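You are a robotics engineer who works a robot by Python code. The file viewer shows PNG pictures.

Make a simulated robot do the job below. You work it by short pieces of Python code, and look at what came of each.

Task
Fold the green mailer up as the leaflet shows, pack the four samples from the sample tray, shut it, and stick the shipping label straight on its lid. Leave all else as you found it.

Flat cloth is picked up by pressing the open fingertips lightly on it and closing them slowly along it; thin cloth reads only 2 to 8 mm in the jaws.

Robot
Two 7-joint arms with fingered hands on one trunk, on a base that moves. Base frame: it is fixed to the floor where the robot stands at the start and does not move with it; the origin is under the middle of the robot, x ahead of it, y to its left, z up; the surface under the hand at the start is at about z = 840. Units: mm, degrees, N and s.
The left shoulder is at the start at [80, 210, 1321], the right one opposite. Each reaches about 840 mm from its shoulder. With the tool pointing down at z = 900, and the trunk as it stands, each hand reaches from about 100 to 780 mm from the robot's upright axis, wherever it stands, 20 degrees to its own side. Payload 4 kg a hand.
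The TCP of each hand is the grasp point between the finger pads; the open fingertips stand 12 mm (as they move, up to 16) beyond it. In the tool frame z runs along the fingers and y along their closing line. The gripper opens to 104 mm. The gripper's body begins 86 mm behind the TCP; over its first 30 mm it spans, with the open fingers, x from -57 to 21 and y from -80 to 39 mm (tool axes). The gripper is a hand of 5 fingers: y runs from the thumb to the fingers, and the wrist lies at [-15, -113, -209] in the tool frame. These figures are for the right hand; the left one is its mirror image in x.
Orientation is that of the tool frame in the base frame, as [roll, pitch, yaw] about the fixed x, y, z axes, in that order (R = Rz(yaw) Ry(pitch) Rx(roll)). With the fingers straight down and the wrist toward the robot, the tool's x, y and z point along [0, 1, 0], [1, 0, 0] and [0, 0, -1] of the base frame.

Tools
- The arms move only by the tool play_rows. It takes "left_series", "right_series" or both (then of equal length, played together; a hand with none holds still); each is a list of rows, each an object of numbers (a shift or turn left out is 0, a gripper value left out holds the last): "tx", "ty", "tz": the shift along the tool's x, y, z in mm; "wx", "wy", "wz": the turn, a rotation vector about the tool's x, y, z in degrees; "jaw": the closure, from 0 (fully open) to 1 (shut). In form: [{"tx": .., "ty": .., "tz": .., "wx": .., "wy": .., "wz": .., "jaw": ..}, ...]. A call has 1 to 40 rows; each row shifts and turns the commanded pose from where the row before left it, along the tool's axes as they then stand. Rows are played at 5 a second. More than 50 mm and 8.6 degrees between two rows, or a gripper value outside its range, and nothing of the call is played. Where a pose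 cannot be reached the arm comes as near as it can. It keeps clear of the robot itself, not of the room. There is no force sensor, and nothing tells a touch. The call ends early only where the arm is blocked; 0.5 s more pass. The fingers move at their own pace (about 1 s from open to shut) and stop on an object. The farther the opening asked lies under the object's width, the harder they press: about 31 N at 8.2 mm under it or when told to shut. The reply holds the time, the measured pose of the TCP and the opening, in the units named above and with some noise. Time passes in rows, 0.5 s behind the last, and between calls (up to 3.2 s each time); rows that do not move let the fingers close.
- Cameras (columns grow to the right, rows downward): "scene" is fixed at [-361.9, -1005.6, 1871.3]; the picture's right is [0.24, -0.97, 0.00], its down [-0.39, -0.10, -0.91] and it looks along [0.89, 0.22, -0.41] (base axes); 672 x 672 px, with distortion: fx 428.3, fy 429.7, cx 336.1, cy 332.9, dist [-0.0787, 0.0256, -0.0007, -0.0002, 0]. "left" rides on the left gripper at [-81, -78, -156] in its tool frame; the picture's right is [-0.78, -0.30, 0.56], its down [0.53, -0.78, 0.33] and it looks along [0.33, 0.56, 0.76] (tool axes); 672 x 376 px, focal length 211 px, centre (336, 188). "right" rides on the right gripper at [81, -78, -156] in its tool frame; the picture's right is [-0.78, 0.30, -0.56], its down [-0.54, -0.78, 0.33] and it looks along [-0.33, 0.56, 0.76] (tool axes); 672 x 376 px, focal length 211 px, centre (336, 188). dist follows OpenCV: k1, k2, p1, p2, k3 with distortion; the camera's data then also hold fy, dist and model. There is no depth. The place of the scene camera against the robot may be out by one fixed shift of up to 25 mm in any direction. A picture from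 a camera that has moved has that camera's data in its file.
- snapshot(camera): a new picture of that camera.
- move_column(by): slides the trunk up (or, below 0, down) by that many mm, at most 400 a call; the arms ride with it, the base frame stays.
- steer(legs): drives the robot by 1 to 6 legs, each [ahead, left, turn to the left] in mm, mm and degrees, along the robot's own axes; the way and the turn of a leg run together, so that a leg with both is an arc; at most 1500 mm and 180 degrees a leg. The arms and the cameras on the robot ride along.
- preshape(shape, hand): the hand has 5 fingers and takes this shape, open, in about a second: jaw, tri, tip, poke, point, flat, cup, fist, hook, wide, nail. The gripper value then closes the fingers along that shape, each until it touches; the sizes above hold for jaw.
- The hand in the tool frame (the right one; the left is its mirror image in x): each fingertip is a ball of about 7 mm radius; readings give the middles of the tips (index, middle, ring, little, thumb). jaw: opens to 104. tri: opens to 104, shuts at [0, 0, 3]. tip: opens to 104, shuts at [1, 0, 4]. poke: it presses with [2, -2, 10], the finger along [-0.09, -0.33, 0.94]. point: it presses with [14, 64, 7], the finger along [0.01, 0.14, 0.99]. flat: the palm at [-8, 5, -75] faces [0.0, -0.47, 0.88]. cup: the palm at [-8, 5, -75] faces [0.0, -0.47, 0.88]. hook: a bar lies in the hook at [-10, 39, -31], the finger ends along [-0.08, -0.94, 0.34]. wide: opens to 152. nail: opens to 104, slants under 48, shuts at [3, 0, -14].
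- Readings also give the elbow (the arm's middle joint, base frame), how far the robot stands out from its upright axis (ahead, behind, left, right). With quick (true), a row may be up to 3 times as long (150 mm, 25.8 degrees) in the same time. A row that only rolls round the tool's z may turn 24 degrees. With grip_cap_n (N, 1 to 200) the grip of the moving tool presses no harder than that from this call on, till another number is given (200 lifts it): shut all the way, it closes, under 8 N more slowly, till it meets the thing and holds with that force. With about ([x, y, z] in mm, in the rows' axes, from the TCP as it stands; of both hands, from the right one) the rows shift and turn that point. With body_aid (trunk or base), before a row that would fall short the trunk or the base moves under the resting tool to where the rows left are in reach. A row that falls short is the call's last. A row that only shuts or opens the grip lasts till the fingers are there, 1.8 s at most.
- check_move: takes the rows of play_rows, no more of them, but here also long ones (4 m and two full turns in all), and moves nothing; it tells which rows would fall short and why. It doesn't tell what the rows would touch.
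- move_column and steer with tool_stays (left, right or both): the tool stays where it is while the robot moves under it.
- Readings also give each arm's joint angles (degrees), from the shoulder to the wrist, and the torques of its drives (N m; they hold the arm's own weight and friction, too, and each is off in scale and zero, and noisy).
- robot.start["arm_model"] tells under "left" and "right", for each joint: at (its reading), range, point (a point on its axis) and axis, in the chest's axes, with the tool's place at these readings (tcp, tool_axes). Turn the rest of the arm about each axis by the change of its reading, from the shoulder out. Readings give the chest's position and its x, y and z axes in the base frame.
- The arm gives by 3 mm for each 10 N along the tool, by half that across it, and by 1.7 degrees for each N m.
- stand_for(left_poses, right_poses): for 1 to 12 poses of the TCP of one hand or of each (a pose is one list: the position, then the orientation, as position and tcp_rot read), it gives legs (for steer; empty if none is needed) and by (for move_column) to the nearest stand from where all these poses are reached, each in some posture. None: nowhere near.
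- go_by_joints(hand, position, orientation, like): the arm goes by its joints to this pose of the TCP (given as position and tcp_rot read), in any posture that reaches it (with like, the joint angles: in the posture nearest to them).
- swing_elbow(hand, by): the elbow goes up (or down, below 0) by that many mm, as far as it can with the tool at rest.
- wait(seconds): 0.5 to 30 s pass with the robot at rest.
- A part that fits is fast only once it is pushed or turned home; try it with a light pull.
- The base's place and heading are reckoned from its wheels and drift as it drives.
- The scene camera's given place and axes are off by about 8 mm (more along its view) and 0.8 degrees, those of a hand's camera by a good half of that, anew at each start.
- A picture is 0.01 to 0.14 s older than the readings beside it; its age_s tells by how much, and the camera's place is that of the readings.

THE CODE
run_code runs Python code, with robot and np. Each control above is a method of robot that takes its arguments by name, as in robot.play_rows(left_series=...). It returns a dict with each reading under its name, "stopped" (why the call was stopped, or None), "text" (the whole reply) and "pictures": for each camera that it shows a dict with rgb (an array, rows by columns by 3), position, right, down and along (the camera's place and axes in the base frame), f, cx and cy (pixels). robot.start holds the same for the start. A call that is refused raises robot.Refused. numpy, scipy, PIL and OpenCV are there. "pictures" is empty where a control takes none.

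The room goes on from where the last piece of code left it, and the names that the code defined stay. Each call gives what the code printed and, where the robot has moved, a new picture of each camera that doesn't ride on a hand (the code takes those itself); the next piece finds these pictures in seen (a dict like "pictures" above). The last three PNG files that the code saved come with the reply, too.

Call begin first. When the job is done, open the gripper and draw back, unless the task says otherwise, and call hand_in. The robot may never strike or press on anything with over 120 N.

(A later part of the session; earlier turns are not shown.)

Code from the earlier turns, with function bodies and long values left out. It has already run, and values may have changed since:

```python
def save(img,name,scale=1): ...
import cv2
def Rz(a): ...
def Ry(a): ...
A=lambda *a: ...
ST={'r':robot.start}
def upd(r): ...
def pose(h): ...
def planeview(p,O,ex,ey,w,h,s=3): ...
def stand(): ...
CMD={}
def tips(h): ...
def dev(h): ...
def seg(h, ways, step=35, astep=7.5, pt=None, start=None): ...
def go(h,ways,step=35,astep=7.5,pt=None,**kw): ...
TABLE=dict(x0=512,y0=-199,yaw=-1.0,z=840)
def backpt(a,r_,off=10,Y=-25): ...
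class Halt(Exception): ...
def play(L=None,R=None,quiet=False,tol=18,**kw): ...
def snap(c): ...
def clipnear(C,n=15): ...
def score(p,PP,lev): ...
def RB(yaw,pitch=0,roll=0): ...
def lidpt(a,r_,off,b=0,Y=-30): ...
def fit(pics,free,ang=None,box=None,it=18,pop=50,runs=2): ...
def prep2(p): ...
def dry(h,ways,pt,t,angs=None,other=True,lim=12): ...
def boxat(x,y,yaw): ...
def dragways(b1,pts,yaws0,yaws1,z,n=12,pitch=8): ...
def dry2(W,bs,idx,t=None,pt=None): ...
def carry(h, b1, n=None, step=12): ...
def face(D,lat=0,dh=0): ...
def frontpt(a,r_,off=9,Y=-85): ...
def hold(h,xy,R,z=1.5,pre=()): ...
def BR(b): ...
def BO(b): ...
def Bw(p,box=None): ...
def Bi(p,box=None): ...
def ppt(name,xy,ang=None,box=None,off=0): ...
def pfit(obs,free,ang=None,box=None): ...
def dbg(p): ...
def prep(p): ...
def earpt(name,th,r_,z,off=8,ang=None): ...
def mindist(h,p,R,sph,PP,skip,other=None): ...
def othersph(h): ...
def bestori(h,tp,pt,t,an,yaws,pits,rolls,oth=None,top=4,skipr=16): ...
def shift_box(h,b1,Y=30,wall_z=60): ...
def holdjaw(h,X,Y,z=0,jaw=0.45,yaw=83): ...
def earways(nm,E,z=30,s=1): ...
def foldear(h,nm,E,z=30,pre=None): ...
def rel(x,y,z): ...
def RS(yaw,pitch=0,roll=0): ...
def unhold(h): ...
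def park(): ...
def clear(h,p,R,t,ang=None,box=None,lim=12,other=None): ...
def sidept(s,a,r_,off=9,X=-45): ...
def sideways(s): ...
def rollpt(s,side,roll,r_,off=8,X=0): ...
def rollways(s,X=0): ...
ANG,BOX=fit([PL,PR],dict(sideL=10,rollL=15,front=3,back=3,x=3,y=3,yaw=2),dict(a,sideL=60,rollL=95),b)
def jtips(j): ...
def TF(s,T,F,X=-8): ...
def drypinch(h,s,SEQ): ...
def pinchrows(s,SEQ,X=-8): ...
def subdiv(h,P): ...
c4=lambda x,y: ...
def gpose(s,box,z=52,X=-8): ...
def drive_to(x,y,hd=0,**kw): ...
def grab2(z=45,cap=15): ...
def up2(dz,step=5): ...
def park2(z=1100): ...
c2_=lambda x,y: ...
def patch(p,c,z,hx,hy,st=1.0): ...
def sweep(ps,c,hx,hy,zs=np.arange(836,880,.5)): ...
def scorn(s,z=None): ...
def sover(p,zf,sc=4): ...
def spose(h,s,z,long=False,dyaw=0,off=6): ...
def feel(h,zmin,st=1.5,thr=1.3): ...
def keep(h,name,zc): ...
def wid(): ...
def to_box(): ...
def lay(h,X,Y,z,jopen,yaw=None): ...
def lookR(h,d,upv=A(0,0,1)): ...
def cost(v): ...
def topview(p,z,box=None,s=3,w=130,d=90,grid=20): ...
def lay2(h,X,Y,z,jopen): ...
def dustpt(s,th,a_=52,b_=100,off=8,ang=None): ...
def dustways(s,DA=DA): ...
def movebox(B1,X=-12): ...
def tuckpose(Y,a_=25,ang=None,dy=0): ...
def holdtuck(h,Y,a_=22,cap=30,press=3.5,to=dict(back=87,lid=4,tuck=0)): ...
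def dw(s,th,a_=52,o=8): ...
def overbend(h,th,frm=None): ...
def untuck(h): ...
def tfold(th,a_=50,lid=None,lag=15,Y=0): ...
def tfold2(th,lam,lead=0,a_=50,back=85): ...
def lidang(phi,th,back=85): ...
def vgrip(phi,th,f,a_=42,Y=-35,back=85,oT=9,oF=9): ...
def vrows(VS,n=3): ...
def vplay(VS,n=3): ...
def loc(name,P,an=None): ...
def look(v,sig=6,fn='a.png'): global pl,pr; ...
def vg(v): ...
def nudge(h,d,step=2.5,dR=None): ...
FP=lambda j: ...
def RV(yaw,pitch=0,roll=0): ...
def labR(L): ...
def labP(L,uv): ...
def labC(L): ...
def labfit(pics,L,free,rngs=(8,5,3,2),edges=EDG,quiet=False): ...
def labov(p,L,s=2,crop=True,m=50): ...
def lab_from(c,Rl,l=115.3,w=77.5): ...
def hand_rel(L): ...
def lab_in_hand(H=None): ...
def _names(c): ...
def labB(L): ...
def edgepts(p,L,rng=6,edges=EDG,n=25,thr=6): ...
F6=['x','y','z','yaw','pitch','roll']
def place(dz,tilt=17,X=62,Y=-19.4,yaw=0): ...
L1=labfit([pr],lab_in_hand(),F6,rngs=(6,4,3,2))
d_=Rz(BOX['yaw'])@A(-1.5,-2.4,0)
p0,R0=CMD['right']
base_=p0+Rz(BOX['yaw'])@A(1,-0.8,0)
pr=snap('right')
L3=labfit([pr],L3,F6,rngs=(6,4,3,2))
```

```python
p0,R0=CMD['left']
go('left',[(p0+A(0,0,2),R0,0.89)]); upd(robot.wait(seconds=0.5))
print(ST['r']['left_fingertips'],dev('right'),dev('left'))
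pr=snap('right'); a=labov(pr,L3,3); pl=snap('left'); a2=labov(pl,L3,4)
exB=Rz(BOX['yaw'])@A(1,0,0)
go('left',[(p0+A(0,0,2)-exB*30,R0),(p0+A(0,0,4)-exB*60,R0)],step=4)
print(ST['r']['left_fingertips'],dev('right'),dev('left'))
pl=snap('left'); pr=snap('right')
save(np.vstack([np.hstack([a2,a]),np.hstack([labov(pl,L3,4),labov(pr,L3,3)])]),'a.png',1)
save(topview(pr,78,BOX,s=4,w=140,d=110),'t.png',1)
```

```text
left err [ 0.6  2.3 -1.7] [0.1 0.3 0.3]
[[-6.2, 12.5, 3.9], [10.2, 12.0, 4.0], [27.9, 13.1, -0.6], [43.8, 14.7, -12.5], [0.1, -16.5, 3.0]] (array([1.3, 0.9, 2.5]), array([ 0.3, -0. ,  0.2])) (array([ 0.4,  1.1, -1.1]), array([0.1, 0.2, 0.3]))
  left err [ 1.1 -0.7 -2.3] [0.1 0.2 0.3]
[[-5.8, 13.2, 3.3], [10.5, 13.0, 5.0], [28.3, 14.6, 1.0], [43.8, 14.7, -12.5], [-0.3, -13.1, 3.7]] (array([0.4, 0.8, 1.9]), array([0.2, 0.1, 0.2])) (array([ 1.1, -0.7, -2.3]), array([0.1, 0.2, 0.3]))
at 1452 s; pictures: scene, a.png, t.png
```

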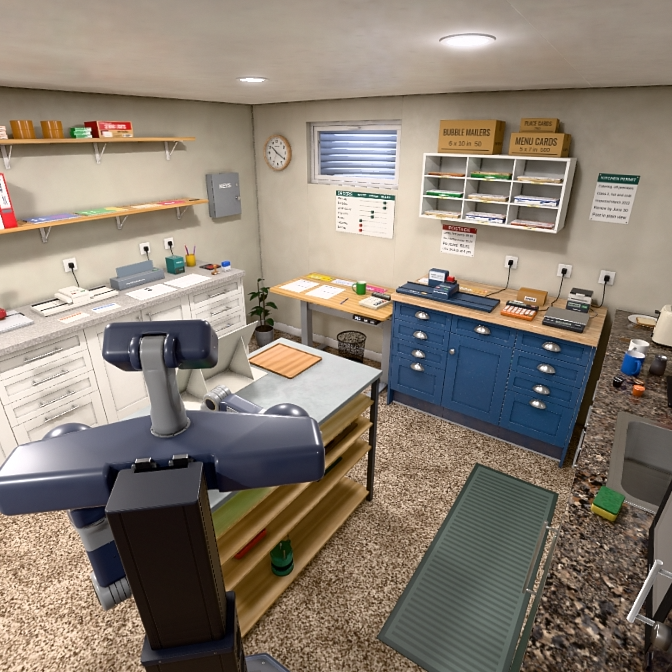

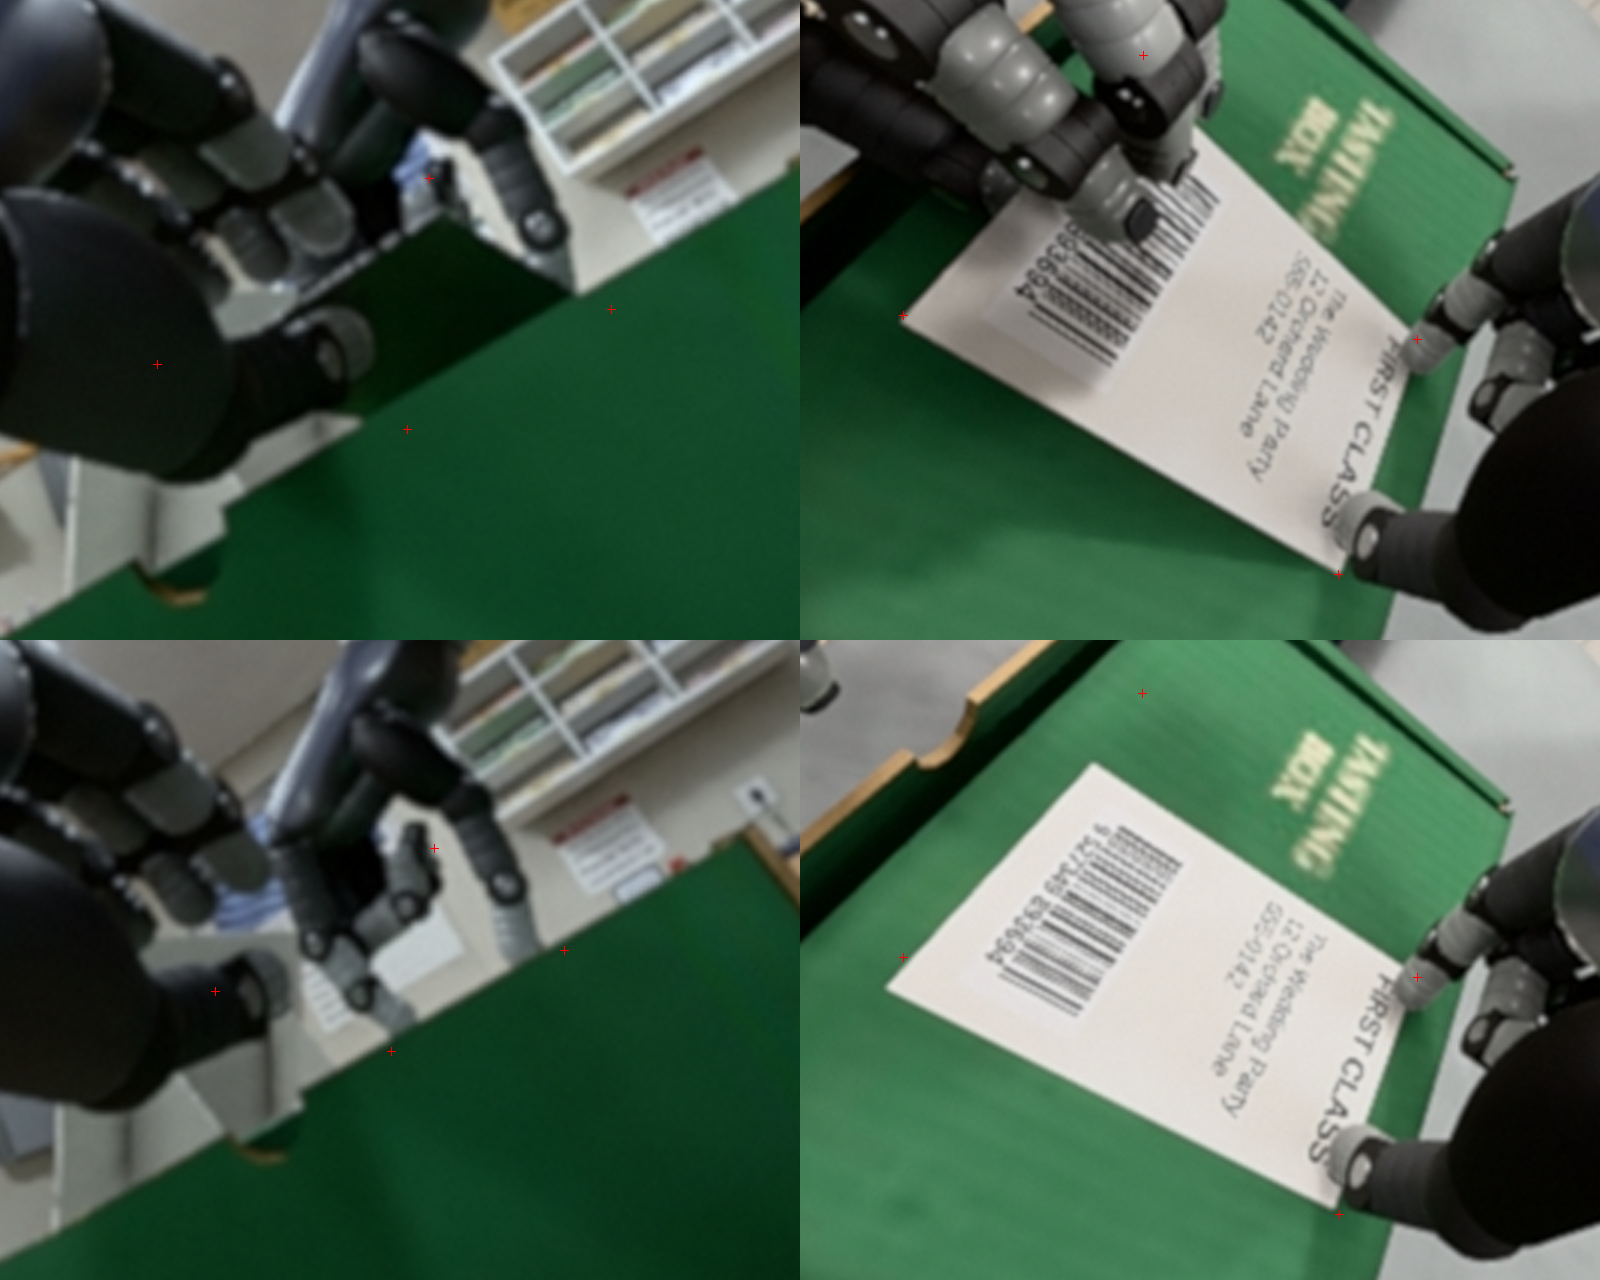

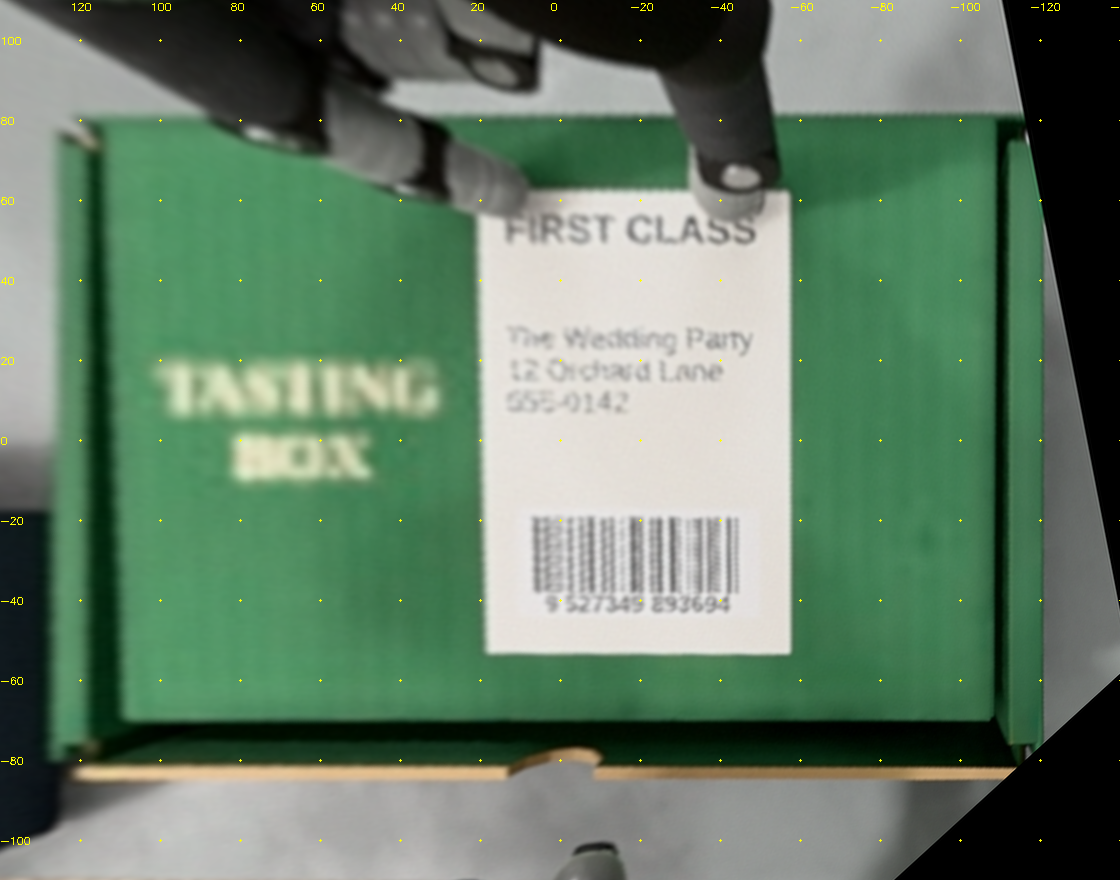

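```python
go('left',[(Bw([-150,-19,170]),RB(0,-70),0.6)],step=20,grip_cap_n=200)
def zc(X): return 92.3+(X-57)*0.0314
def dab(X,Y,depth=3.5,jaw=None,hold=2):
    R_=RB(90,0)
    p0=Bi(CMD['right'][0])
    P=seg('right',[(Bw([p0[0],p0[1],max(p0[2],zc(p0[0])+7)]),R_)],step=6)
    P+=seg('right',[(Bw([X,Y,zc(X)+7]),R_,jaw) if jaw else (Bw([X,Y,zc(X)+7]),R_)],step=15,start=P[-1][:2])
    P+=[P[-1]]*(3 if jaw else 1)
    P+=seg('right',[(Bw([X,Y,zc(X)-depth]),R_)],step=2.5,start=P[-1][:2])
    P+=[P[-1]]*hold
    play(R=P,quiet=True); print((X,Y),Bi(pose('right')[0]).round(1),'dev',dev('right')[0],ST['r']['right_joint torques'][1])
go('right',[(CMD['right'][0]+A(0,0,-1.5),None)],step=1.5); upd(robot.wait(seconds=0.6))
for X in (38,20,4): dab(X,-19)
pr=snap('right'); save(topview(pr,78,BOX,s=4,w=140,d=110),'t.png',1)
```

```text
left err [ 1.1  0.7 -0.9] [-0.1  0.3 -0.1]
  right err [0.7 0.7 3.2] [ 0.3 -0.   0.2]
(38, -19) [ 37.  -18.   91.4] dev [-0.9  1.1  3.2] 16.3
(20, -19) [ 19.2 -20.   90.4] dev [-0.8 -0.9  2.8] 15.33
(4, -19) [  3.2 -17.7  90.3] dev [-0.7  1.3  3.2] 15.92
at 1462 s; pictures: scene, t.png
```

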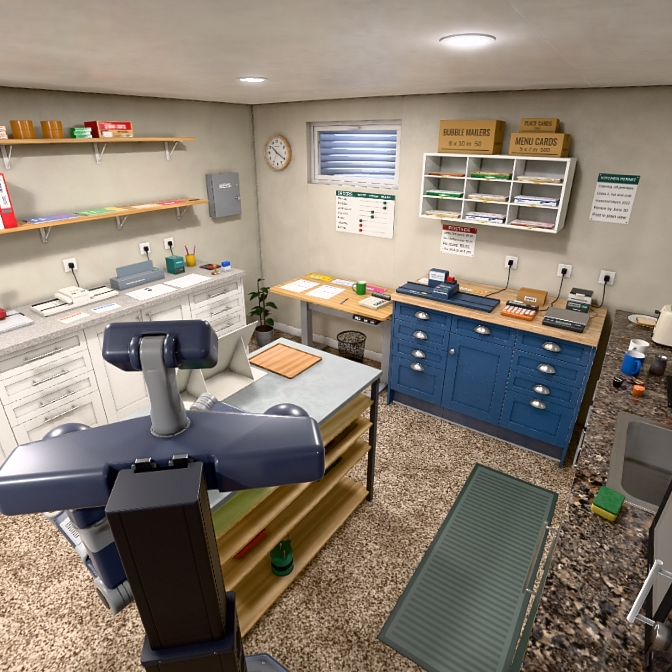

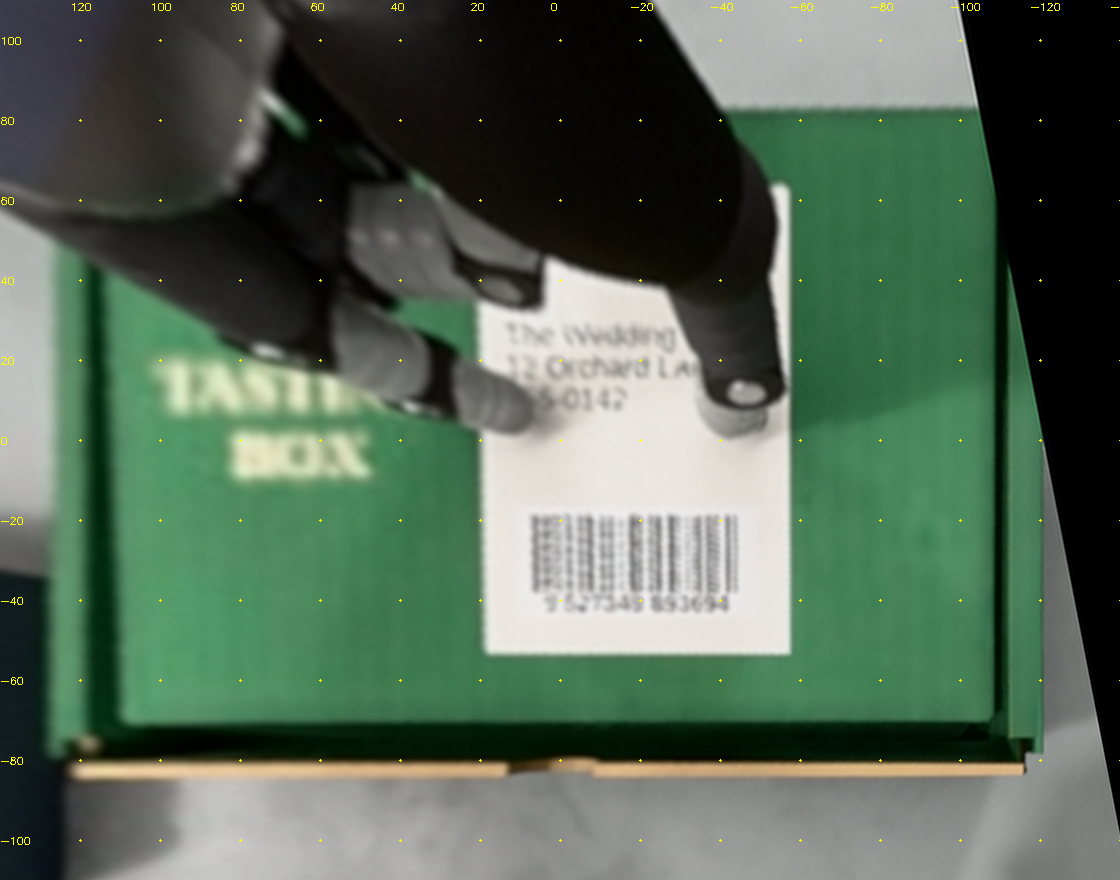

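```python
for X in (-12,-28,-44): dab(X,-19.5)
dab(-44,-19.5,jaw=0.9)
for X in (-28,-12,4,20,38,54): dab(X,-19.5)
go('right',[(Bw([54,-19.5,110]),RB(90,0)),(Bw([90,-30,150]),RB(90,0))],step=10)
pl=snap('left'); pr=snap('right')
an2,bx2=fit([pl,pr],dict(x=3,y=3,yaw=1,lid=1.5,back=1,front=1),ANG,BOX,runs=2)
save(topview(pr,78,BOX,s=4,w=140,d=110),'t.png',1)
save(np.vstack([cv2.resize(p_['rgb'],None,fx=2,fy=2,interpolation=cv2.INTER_CUBIC) for p_ in (pl,pr)]),'a.png',1)
```

```text
(-12, -19.5) [-12.3 -21.4  89.1] dev [-0.4 -1.9  2.5] 14.63
(-28, -19.5) [-29.4 -18.7  88.4] dev [-1.4  0.8  2.3] 15.05
(-44, -19.5) [-43.9 -19.3  88.6] dev [0.1 0.2 3. ] 14.97
(-44, -19.5) [-43.7 -18.8  88.8] dev [0.3 0.7 3.2] 13.31
(-28, -19.5) [-28.2 -19.1  89.1] dev [-0.1  0.4  3. ] 14.13
(-12, -19.5) [-11.3 -19.8  90. ] dev [ 0.7 -0.3  3.4] 14.82
(4, -19.5) [  3.8 -18.6  88.2] dev [-0.1  0.9  1.1] 16.5
(20, -19.5) [ 20.7 -20.7  90.6] dev [ 0.7 -1.3  3. ] 15.65
(38, -19.5) [ 37.2 -18.1  92.4] dev [-0.7  1.4  4.2] 15.18
(54, -19.5) [ 52.7 -21.2  91.1] dev [-1.4 -1.6  2.4] 15.83
  right err [ 0.4  1.2 -1.5] [0.2 0.1 0.1]
fit {'x': 635.7, 'y': -9.2, 'yaw': -3.3, 'lid': 94.8, 'back': 86.1, 'front': 88.1} [7222, 7220] spread [0.1 0.1 0.  0.1 0.2 0.1]
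at 1492 s; pictures: scene, t.png, a.png
```

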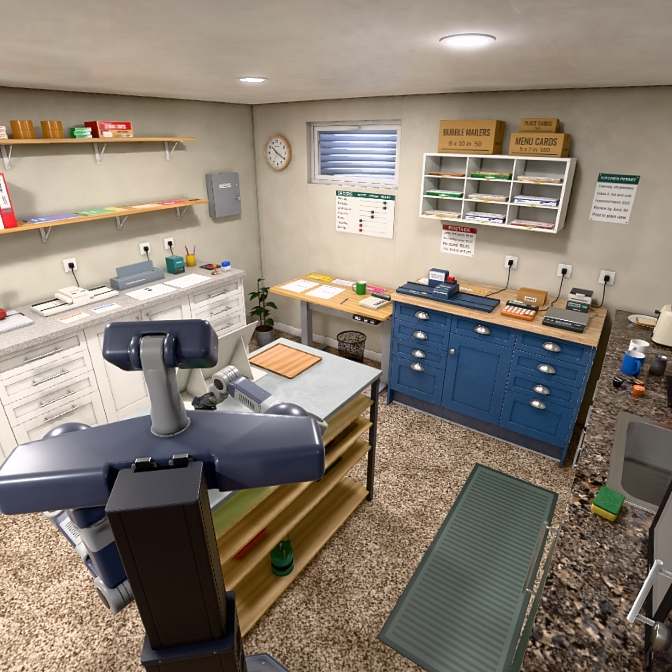

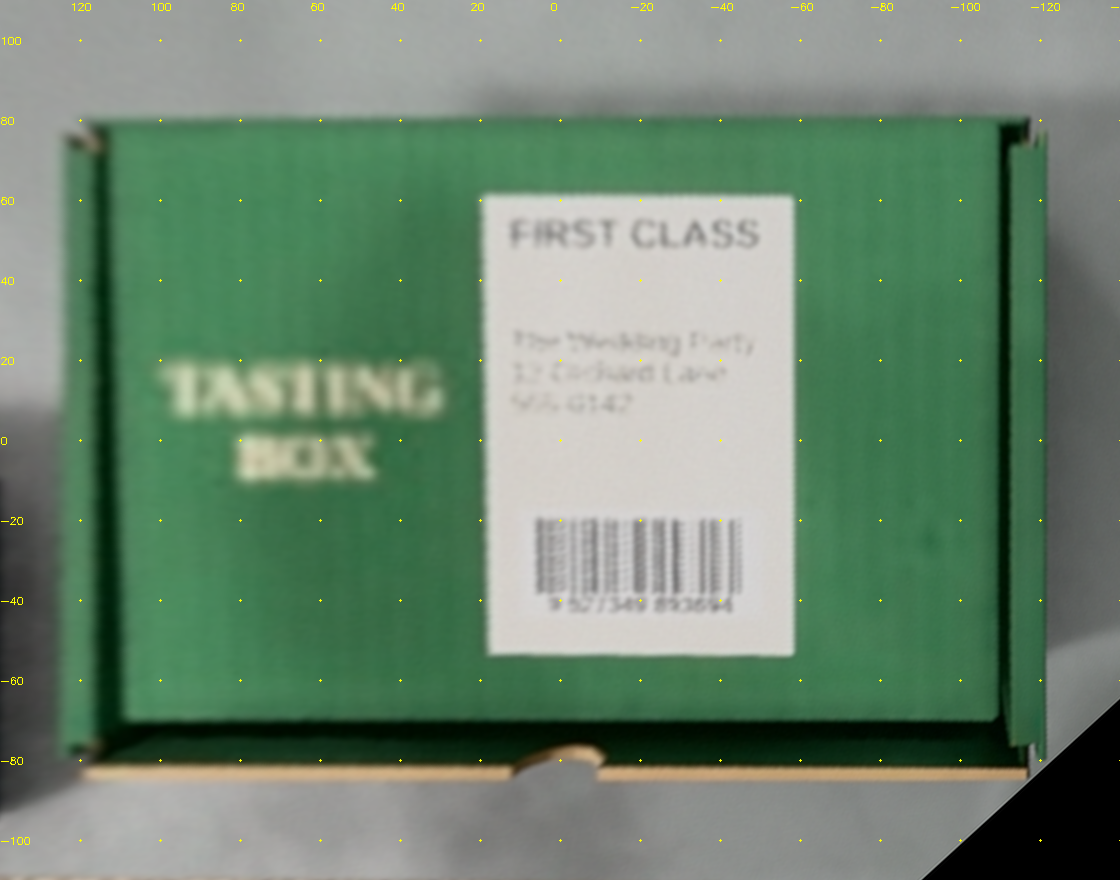

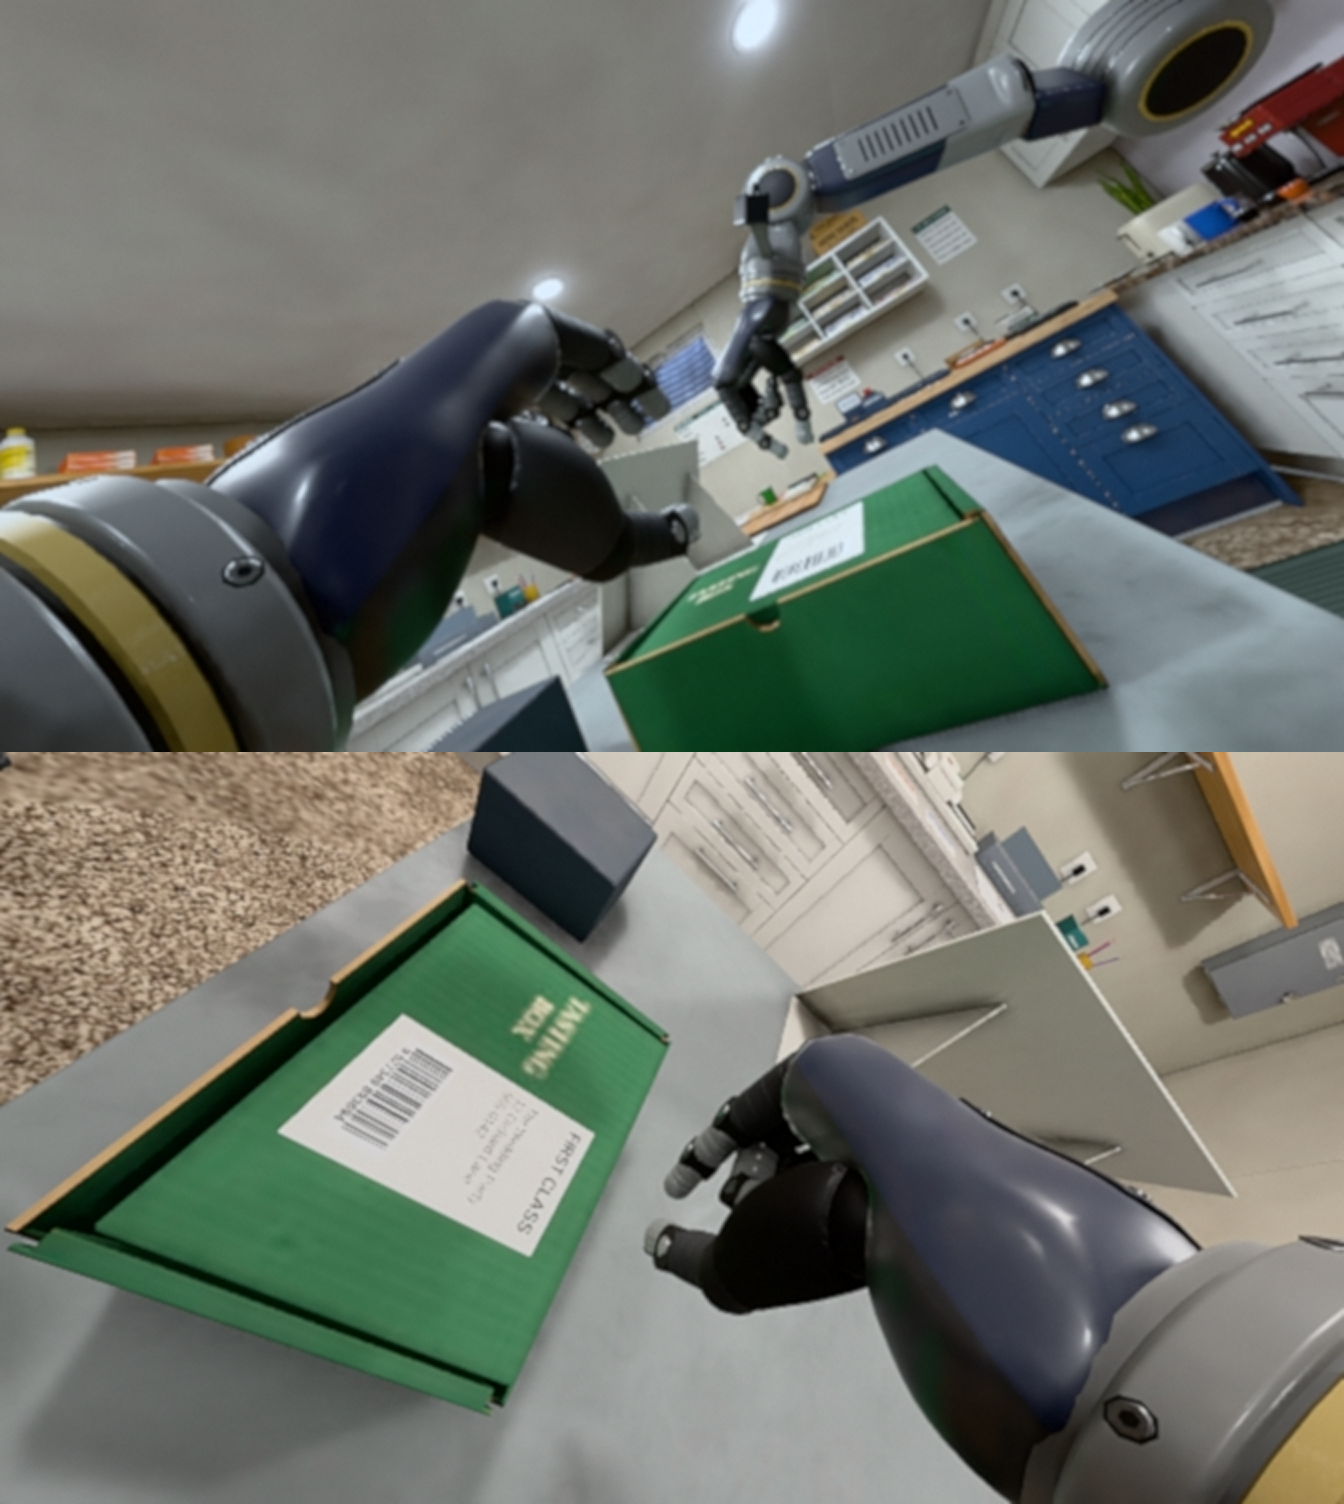

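```python
HELD=False
def labmeas(p):
    Lg=lab_from(Bw([4,-19.5,77.7]),Rz(BOX['yaw'])@Ry(-1.8))
    La=labfit([p],Lg,['x','y','yaw'],rngs=(6,4,3,2),quiet=True)
    # lid edges in the same plane
    im=planeview(p,Bw([0,0,77.6]),Rz(BOX['yaw'])@Ry(-1.8)@A(1,0,0),Rz(BOX['yaw'])@A(0,1,0),1,1) if False else None
    print('label',Bi(A(La['x'],La['y'],La['z'])).round(1),round(La['yaw']-BOX['yaw'],2)); return La
t0=topview(pr,78,BOX,s=4,w=140,d=110); labmeas(pr)
go('right',[(Bw([4,-19.5,115]),RB(90,0),0.7)],step=15)
dab(4,-19.5,depth=2.5)
R_=RB(90,0)
go('right',[(Bw([4,-13.5,zc(4)-2.5]),R_)],step=1.5); print(Bi(pose('right')[0]),ST['r']['right_fingertips'])
go('right',[(Bw([4,-13.5,110]),R_),(Bw([90,-30,150]),R_)],step=10)
pr=snap('right'); labmeas(pr)
t1=topview(pr,78,BOX,s=4,w=140,d=110)
save(np.vstack([t0[60:800],t1[60:800]]),'t.png',1)
```

```text
label [  3.3 -19.7  77.7] -0.26
  right err [-0.5  0.2 -1.3] [0.2 0.1 0.1]
(4, -19.5) [  4.1 -19.6  89.7] dev [ 0.1 -0.1  1.6] 16.34
  right err [-0.1 -1.9  2. ] [0.2 0.2 0.1]
[  4.  -15.4  90.1] [[0.2, 22.0, 4.4], [-9.2, -3.9, -46.9], [-24.9, -6.7, -55.0], [-36.8, -7.9, -61.0], [0.6, -22.3, 3.1]]
  right err [-1.1 -0.2 -1.7] [0.2 0.1 0.1]
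label [  4.2 -19.1  77.7] -0.16
at 1500 s; pictures: scene, t.png
```

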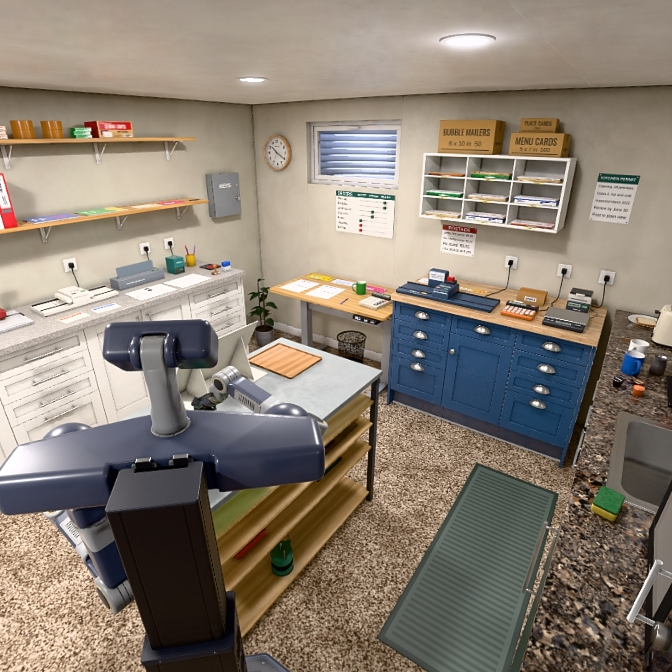

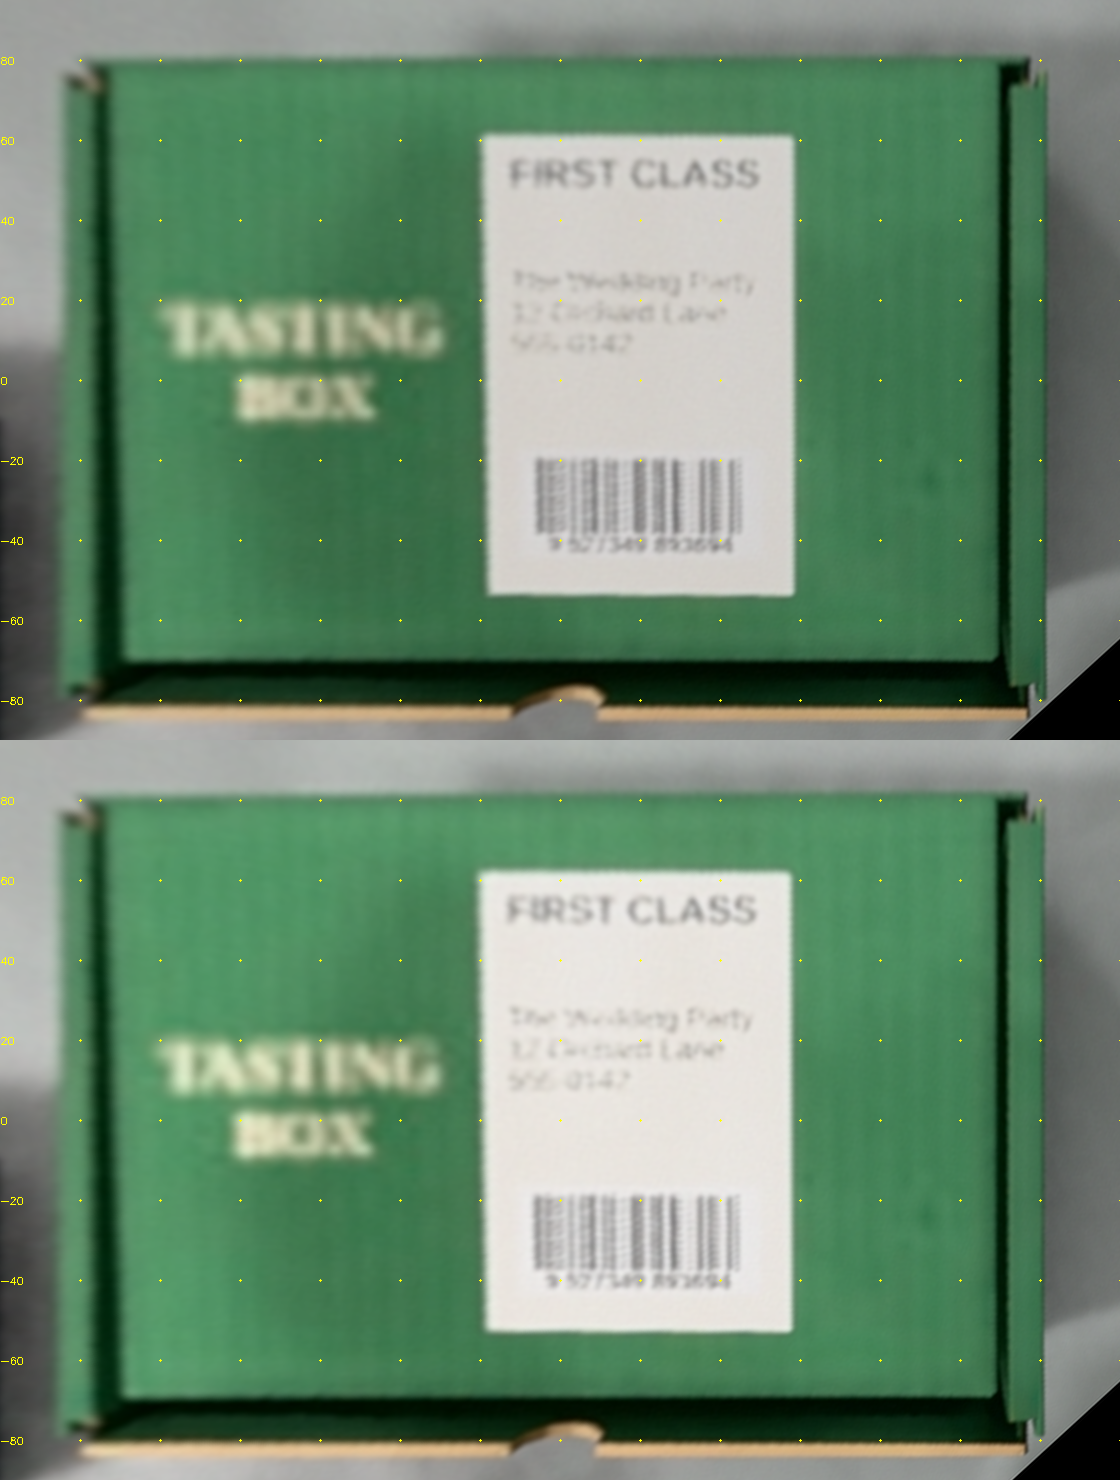

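```python
R_=RB(90,0)
for j in (0.56,0.75,0.93):
    go('right',[(Bw([54,-19.5,108]),R_,j)],step=15,quiet=True)
    go('right',[(Bw([54,-19.5,zc(54)+5]),R_),(Bw([54,-19.5,zc(54)-3]),R_)],step=2.5,quiet=True)
    go('right',[(Bw([5,-19.5,zc(5)-3.2]),R_)],step=5,quiet=True); d1=dev('right')[0]
    go('right',[(Bw([-46,-19.5,zc(-46)-3.2]),R_)],step=5,quiet=True); print(j,d1,dev('right')[0])
    go('right',[(Bw([-46,-19.5,108]),R_)],step=6,quiet=True)
    pr=snap('right'); labmeas(pr)
go('right',[(Bw([90,-30,150]),R_)],step=20)
pl=snap('left'); pr=snap('right'); labmeas(pr)
an2,bx2=fit([pl,pr],dict(x=3,y=3,yaw=1,lid=1.5,back=1,front=1),ANG,BOX,runs=2)
save(topview(pr,78,BOX,s=4,w=140,d=110),'t.png',1)
save(np.vstack([cv2.resize(p_['rgb'],None,fx=2,fy=2,interpolation=cv2.INTER_CUBIC) for p_ in (pl,pr)]),'a.png',1)
```

```text
0.56 [ 1.7 -0.6  2.3] [1.6 0.7 2.5]
label [ -1.7 -19.1  77.7] -0.25
0.75 [ 2.2 -0.2  4.1] [2.5 0.8 1.7]
label [ -0.7 -20.9  77.7] -0.29
0.93 [3.1 1.1 2.6] [ 1.3 -0.6  2. ]
label [ -0.5 -21.2  77.7] -0.37
  right err [ 1.9 -1.  -0.4] [0.1 0.1 0.2]
label [ -2.5 -19.4  77.7] -0.27
fit {'x': 635.8, 'y': -9.0, 'yaw': -3.2, 'lid': 90.7, 'back': 89.8, 'front': 88.2} [7089, 7056] spread [0.3 0.1 0.2 0.3 0.8 0.4]
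at 1533 s; pictures: scene, t.png, a.png
```

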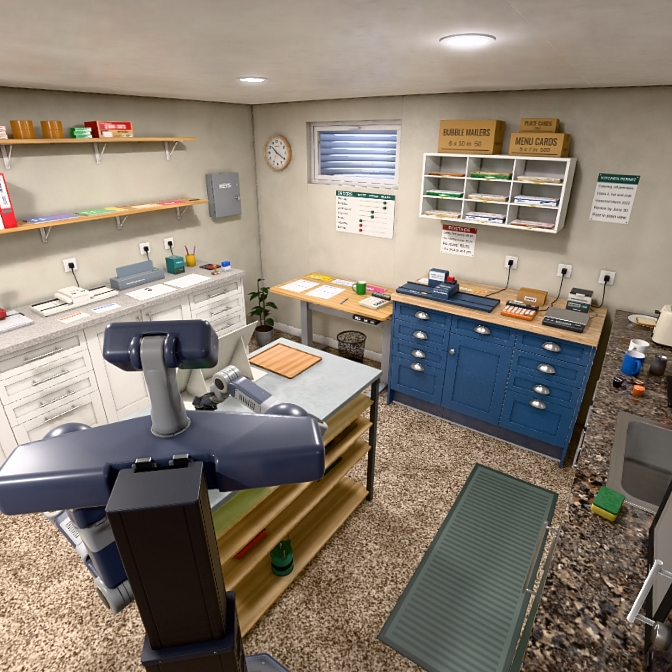

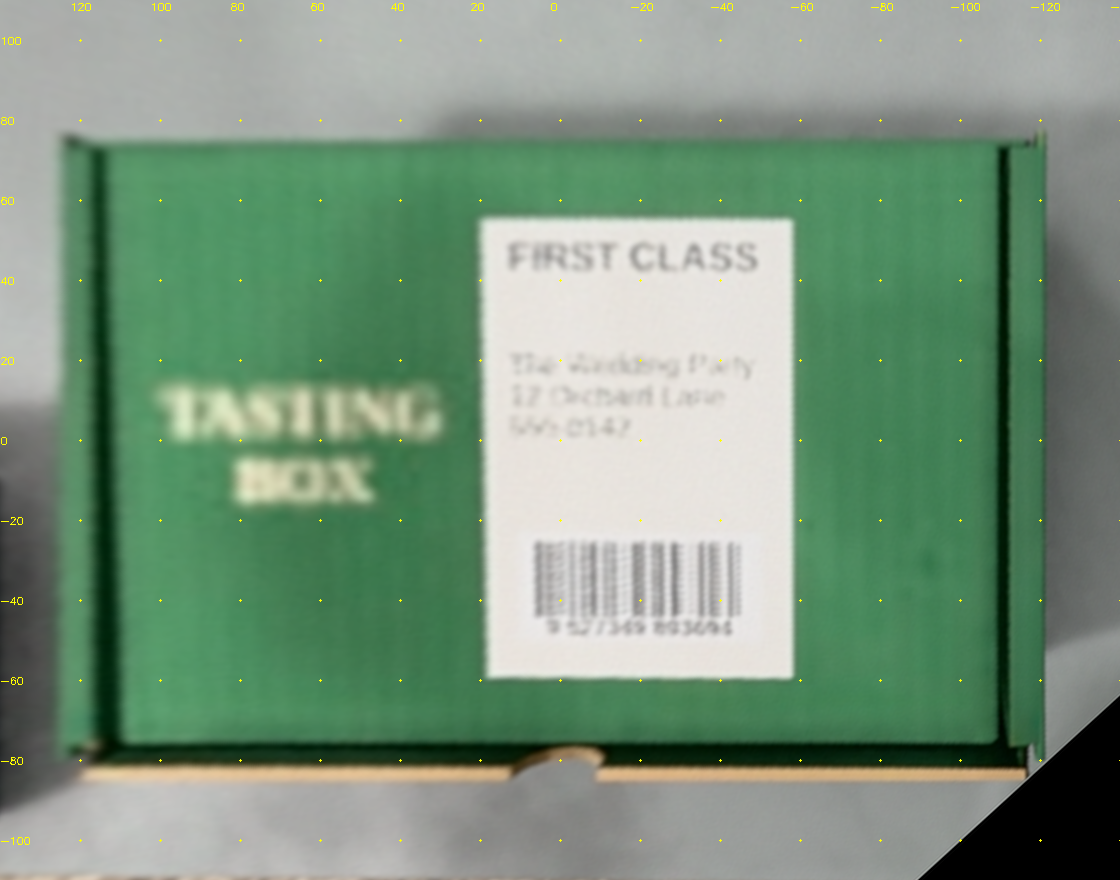

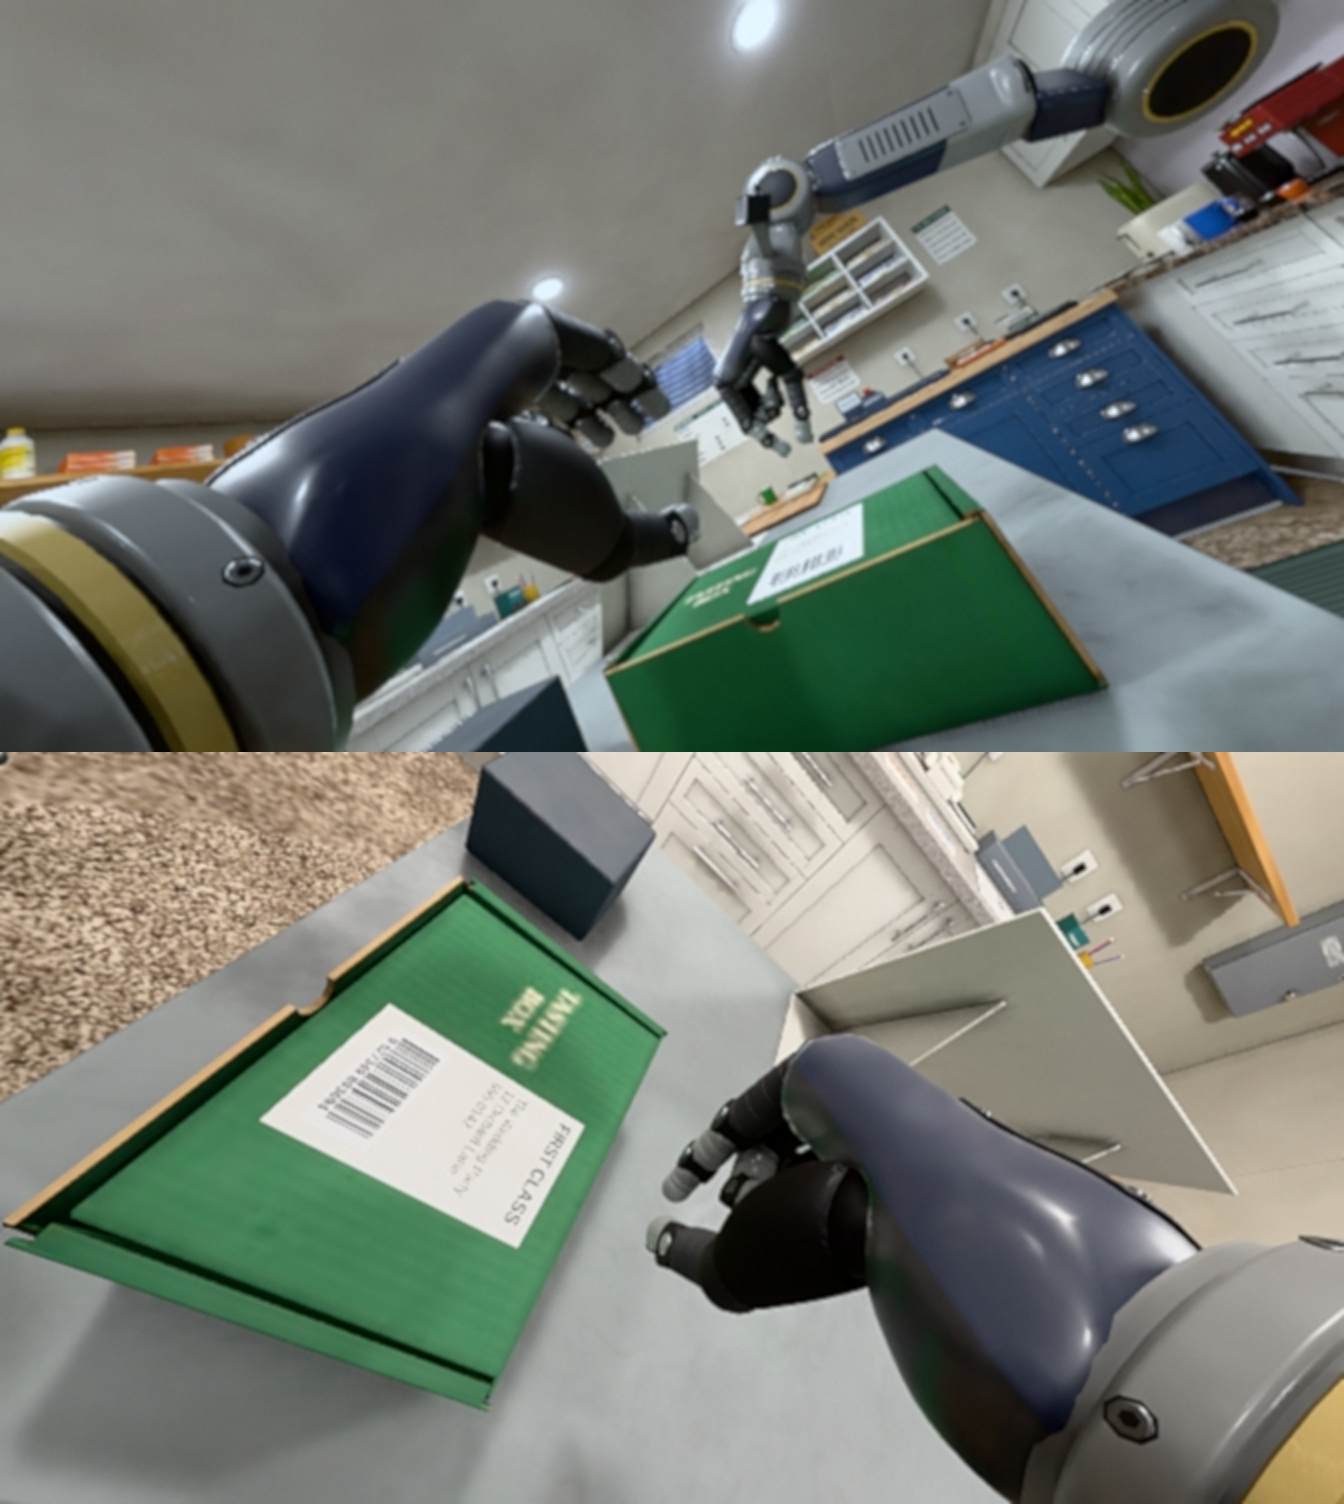

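```python
ANG.update(an2); BOX.update(bx2); ANG['front']=87.3; ANG['lid']=91.9
TABLE.update(x0=467,y0=-200)
RL=RB(0,-60)
go('right',[(Bw([20,-19.5,112]),RB(90,0),0.6)],step=15,quiet=True)
go('left',[(Bw([-140,35,110]),RL,0.95),(Bw([-115,35,55]),RL)],step=15,astep=4)
t_=np.array(ST['r']['left_fingertips'])*A(-1,1,1)
for X in (-115,-104,-100,-96,-92): print(X,clear('left',Bw([X,35,55]),RL,t_,lim=25))
dab(20,-19.5,depth=3.5)
pr=snap('right'); save(topview(pr,78,BOX,s=4,w=140,d=120),'t.png',1)
print(ST['r']['left_joint angles'])
```

```text
left err [ 0.8  1.6 -1. ] [ 0.   0.2 -0.1]
-115 {'front': ('middle1', 19)}
-104 {'front': ('middle1', 8), 'lid': ('middle1', 16), 'tuck': ('index2', 16)}
-100 {'front': ('middle1', 4), 'lid': ('middle1', 12), 'tuck': ('index2', 12)}
-96 {'front': ('middle1', 0), 'lid': ('middle1', 8), 'tuck': ('index2', 8)}
-92 {'front': ('middle1', -4), 'lid': ('middle1', 4), 'tuck': ('index2', 4)}
(20, -19.5) [ 20.9 -20.1  90.8] dev [ 0.9 -0.7  3.2] 13.57
[38.0, 8.9, -0.7, 68.5, 98.2, -84.5, -103.6]
at 1540 s; pictures: scene, t.png
```

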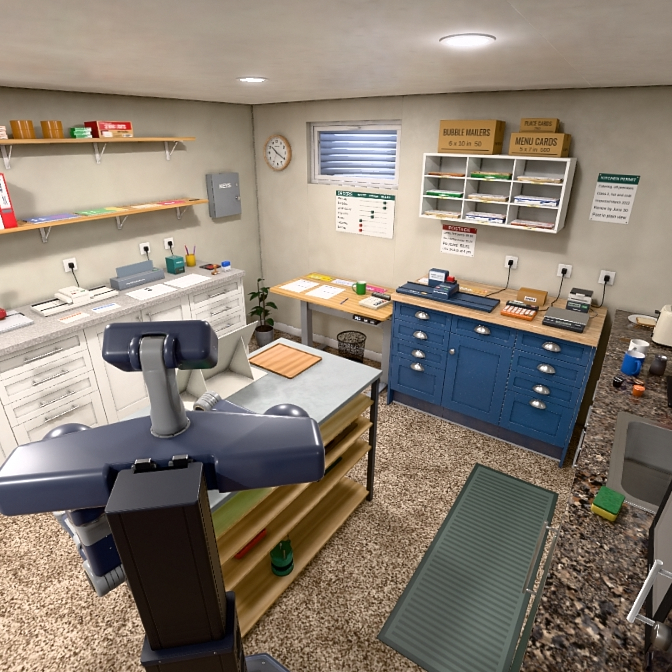

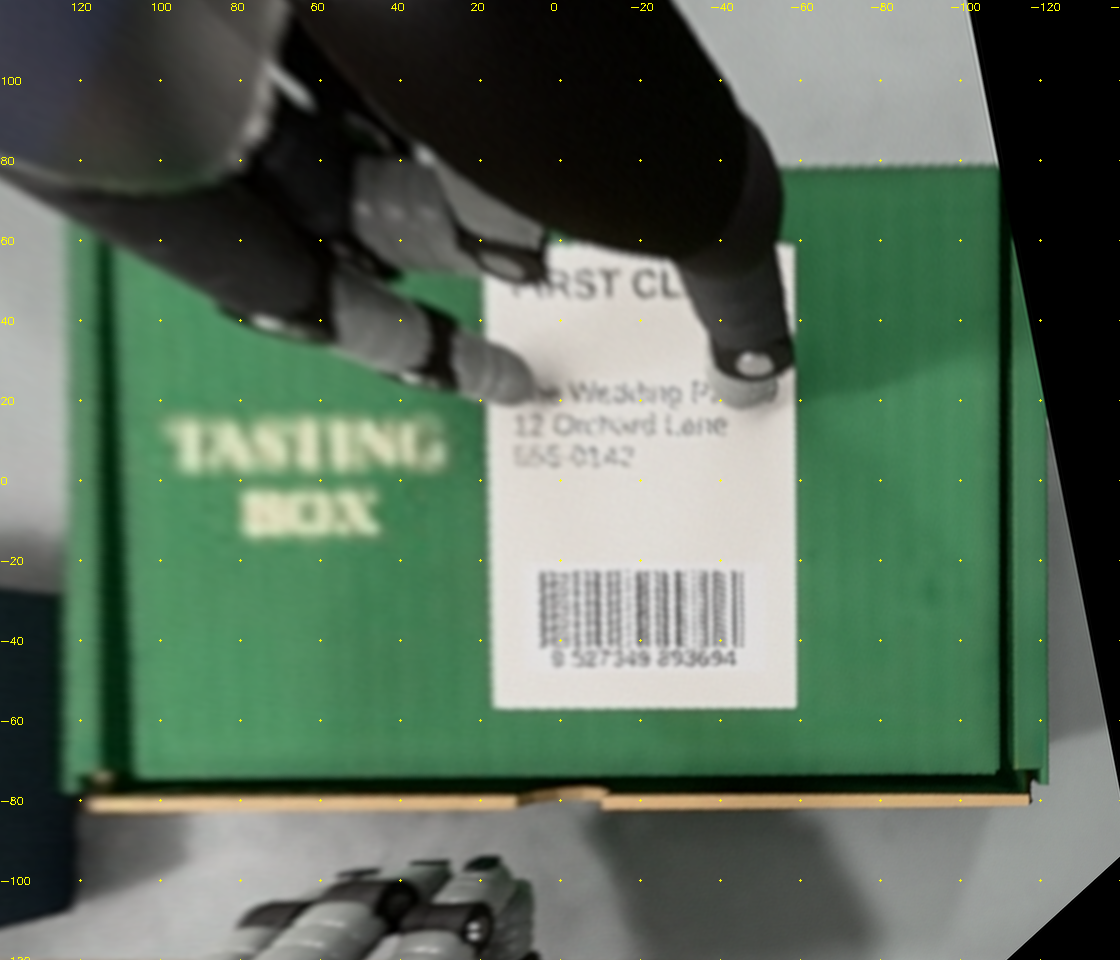

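```python
ims=[]
go('left',[(Bw([-100,30,52]),RL)],step=4,quiet=True)
for X in (-97,-95,-93):
    go('left',[(Bw([X,30,52]),RL)],step=1.5,quiet=True)
    pr=snap('right'); ims.append(topview(pr,78,BOX,s=4,w=140,d=120)[680:900]); print(X,Bi(pose('left')[0]).round(1),dev('left')[0],dev('right')[0])
save(np.vstack(ims),'t.png',1)
```

```text
-97 [-97.   31.9  51.9] [ 0.2  1.9 -0.1] [0.7 1.4 2.5]
-95 [-94.5  31.8  51.1] [ 0.6  1.8 -0.9] [-0.5  0.1  2.8]
-93 [-91.9  31.2  49.5] [ 1.1  1.1 -2.5] [ 1.7 -1.   3.5]
at 1545 s; pictures: scene, t.png
```

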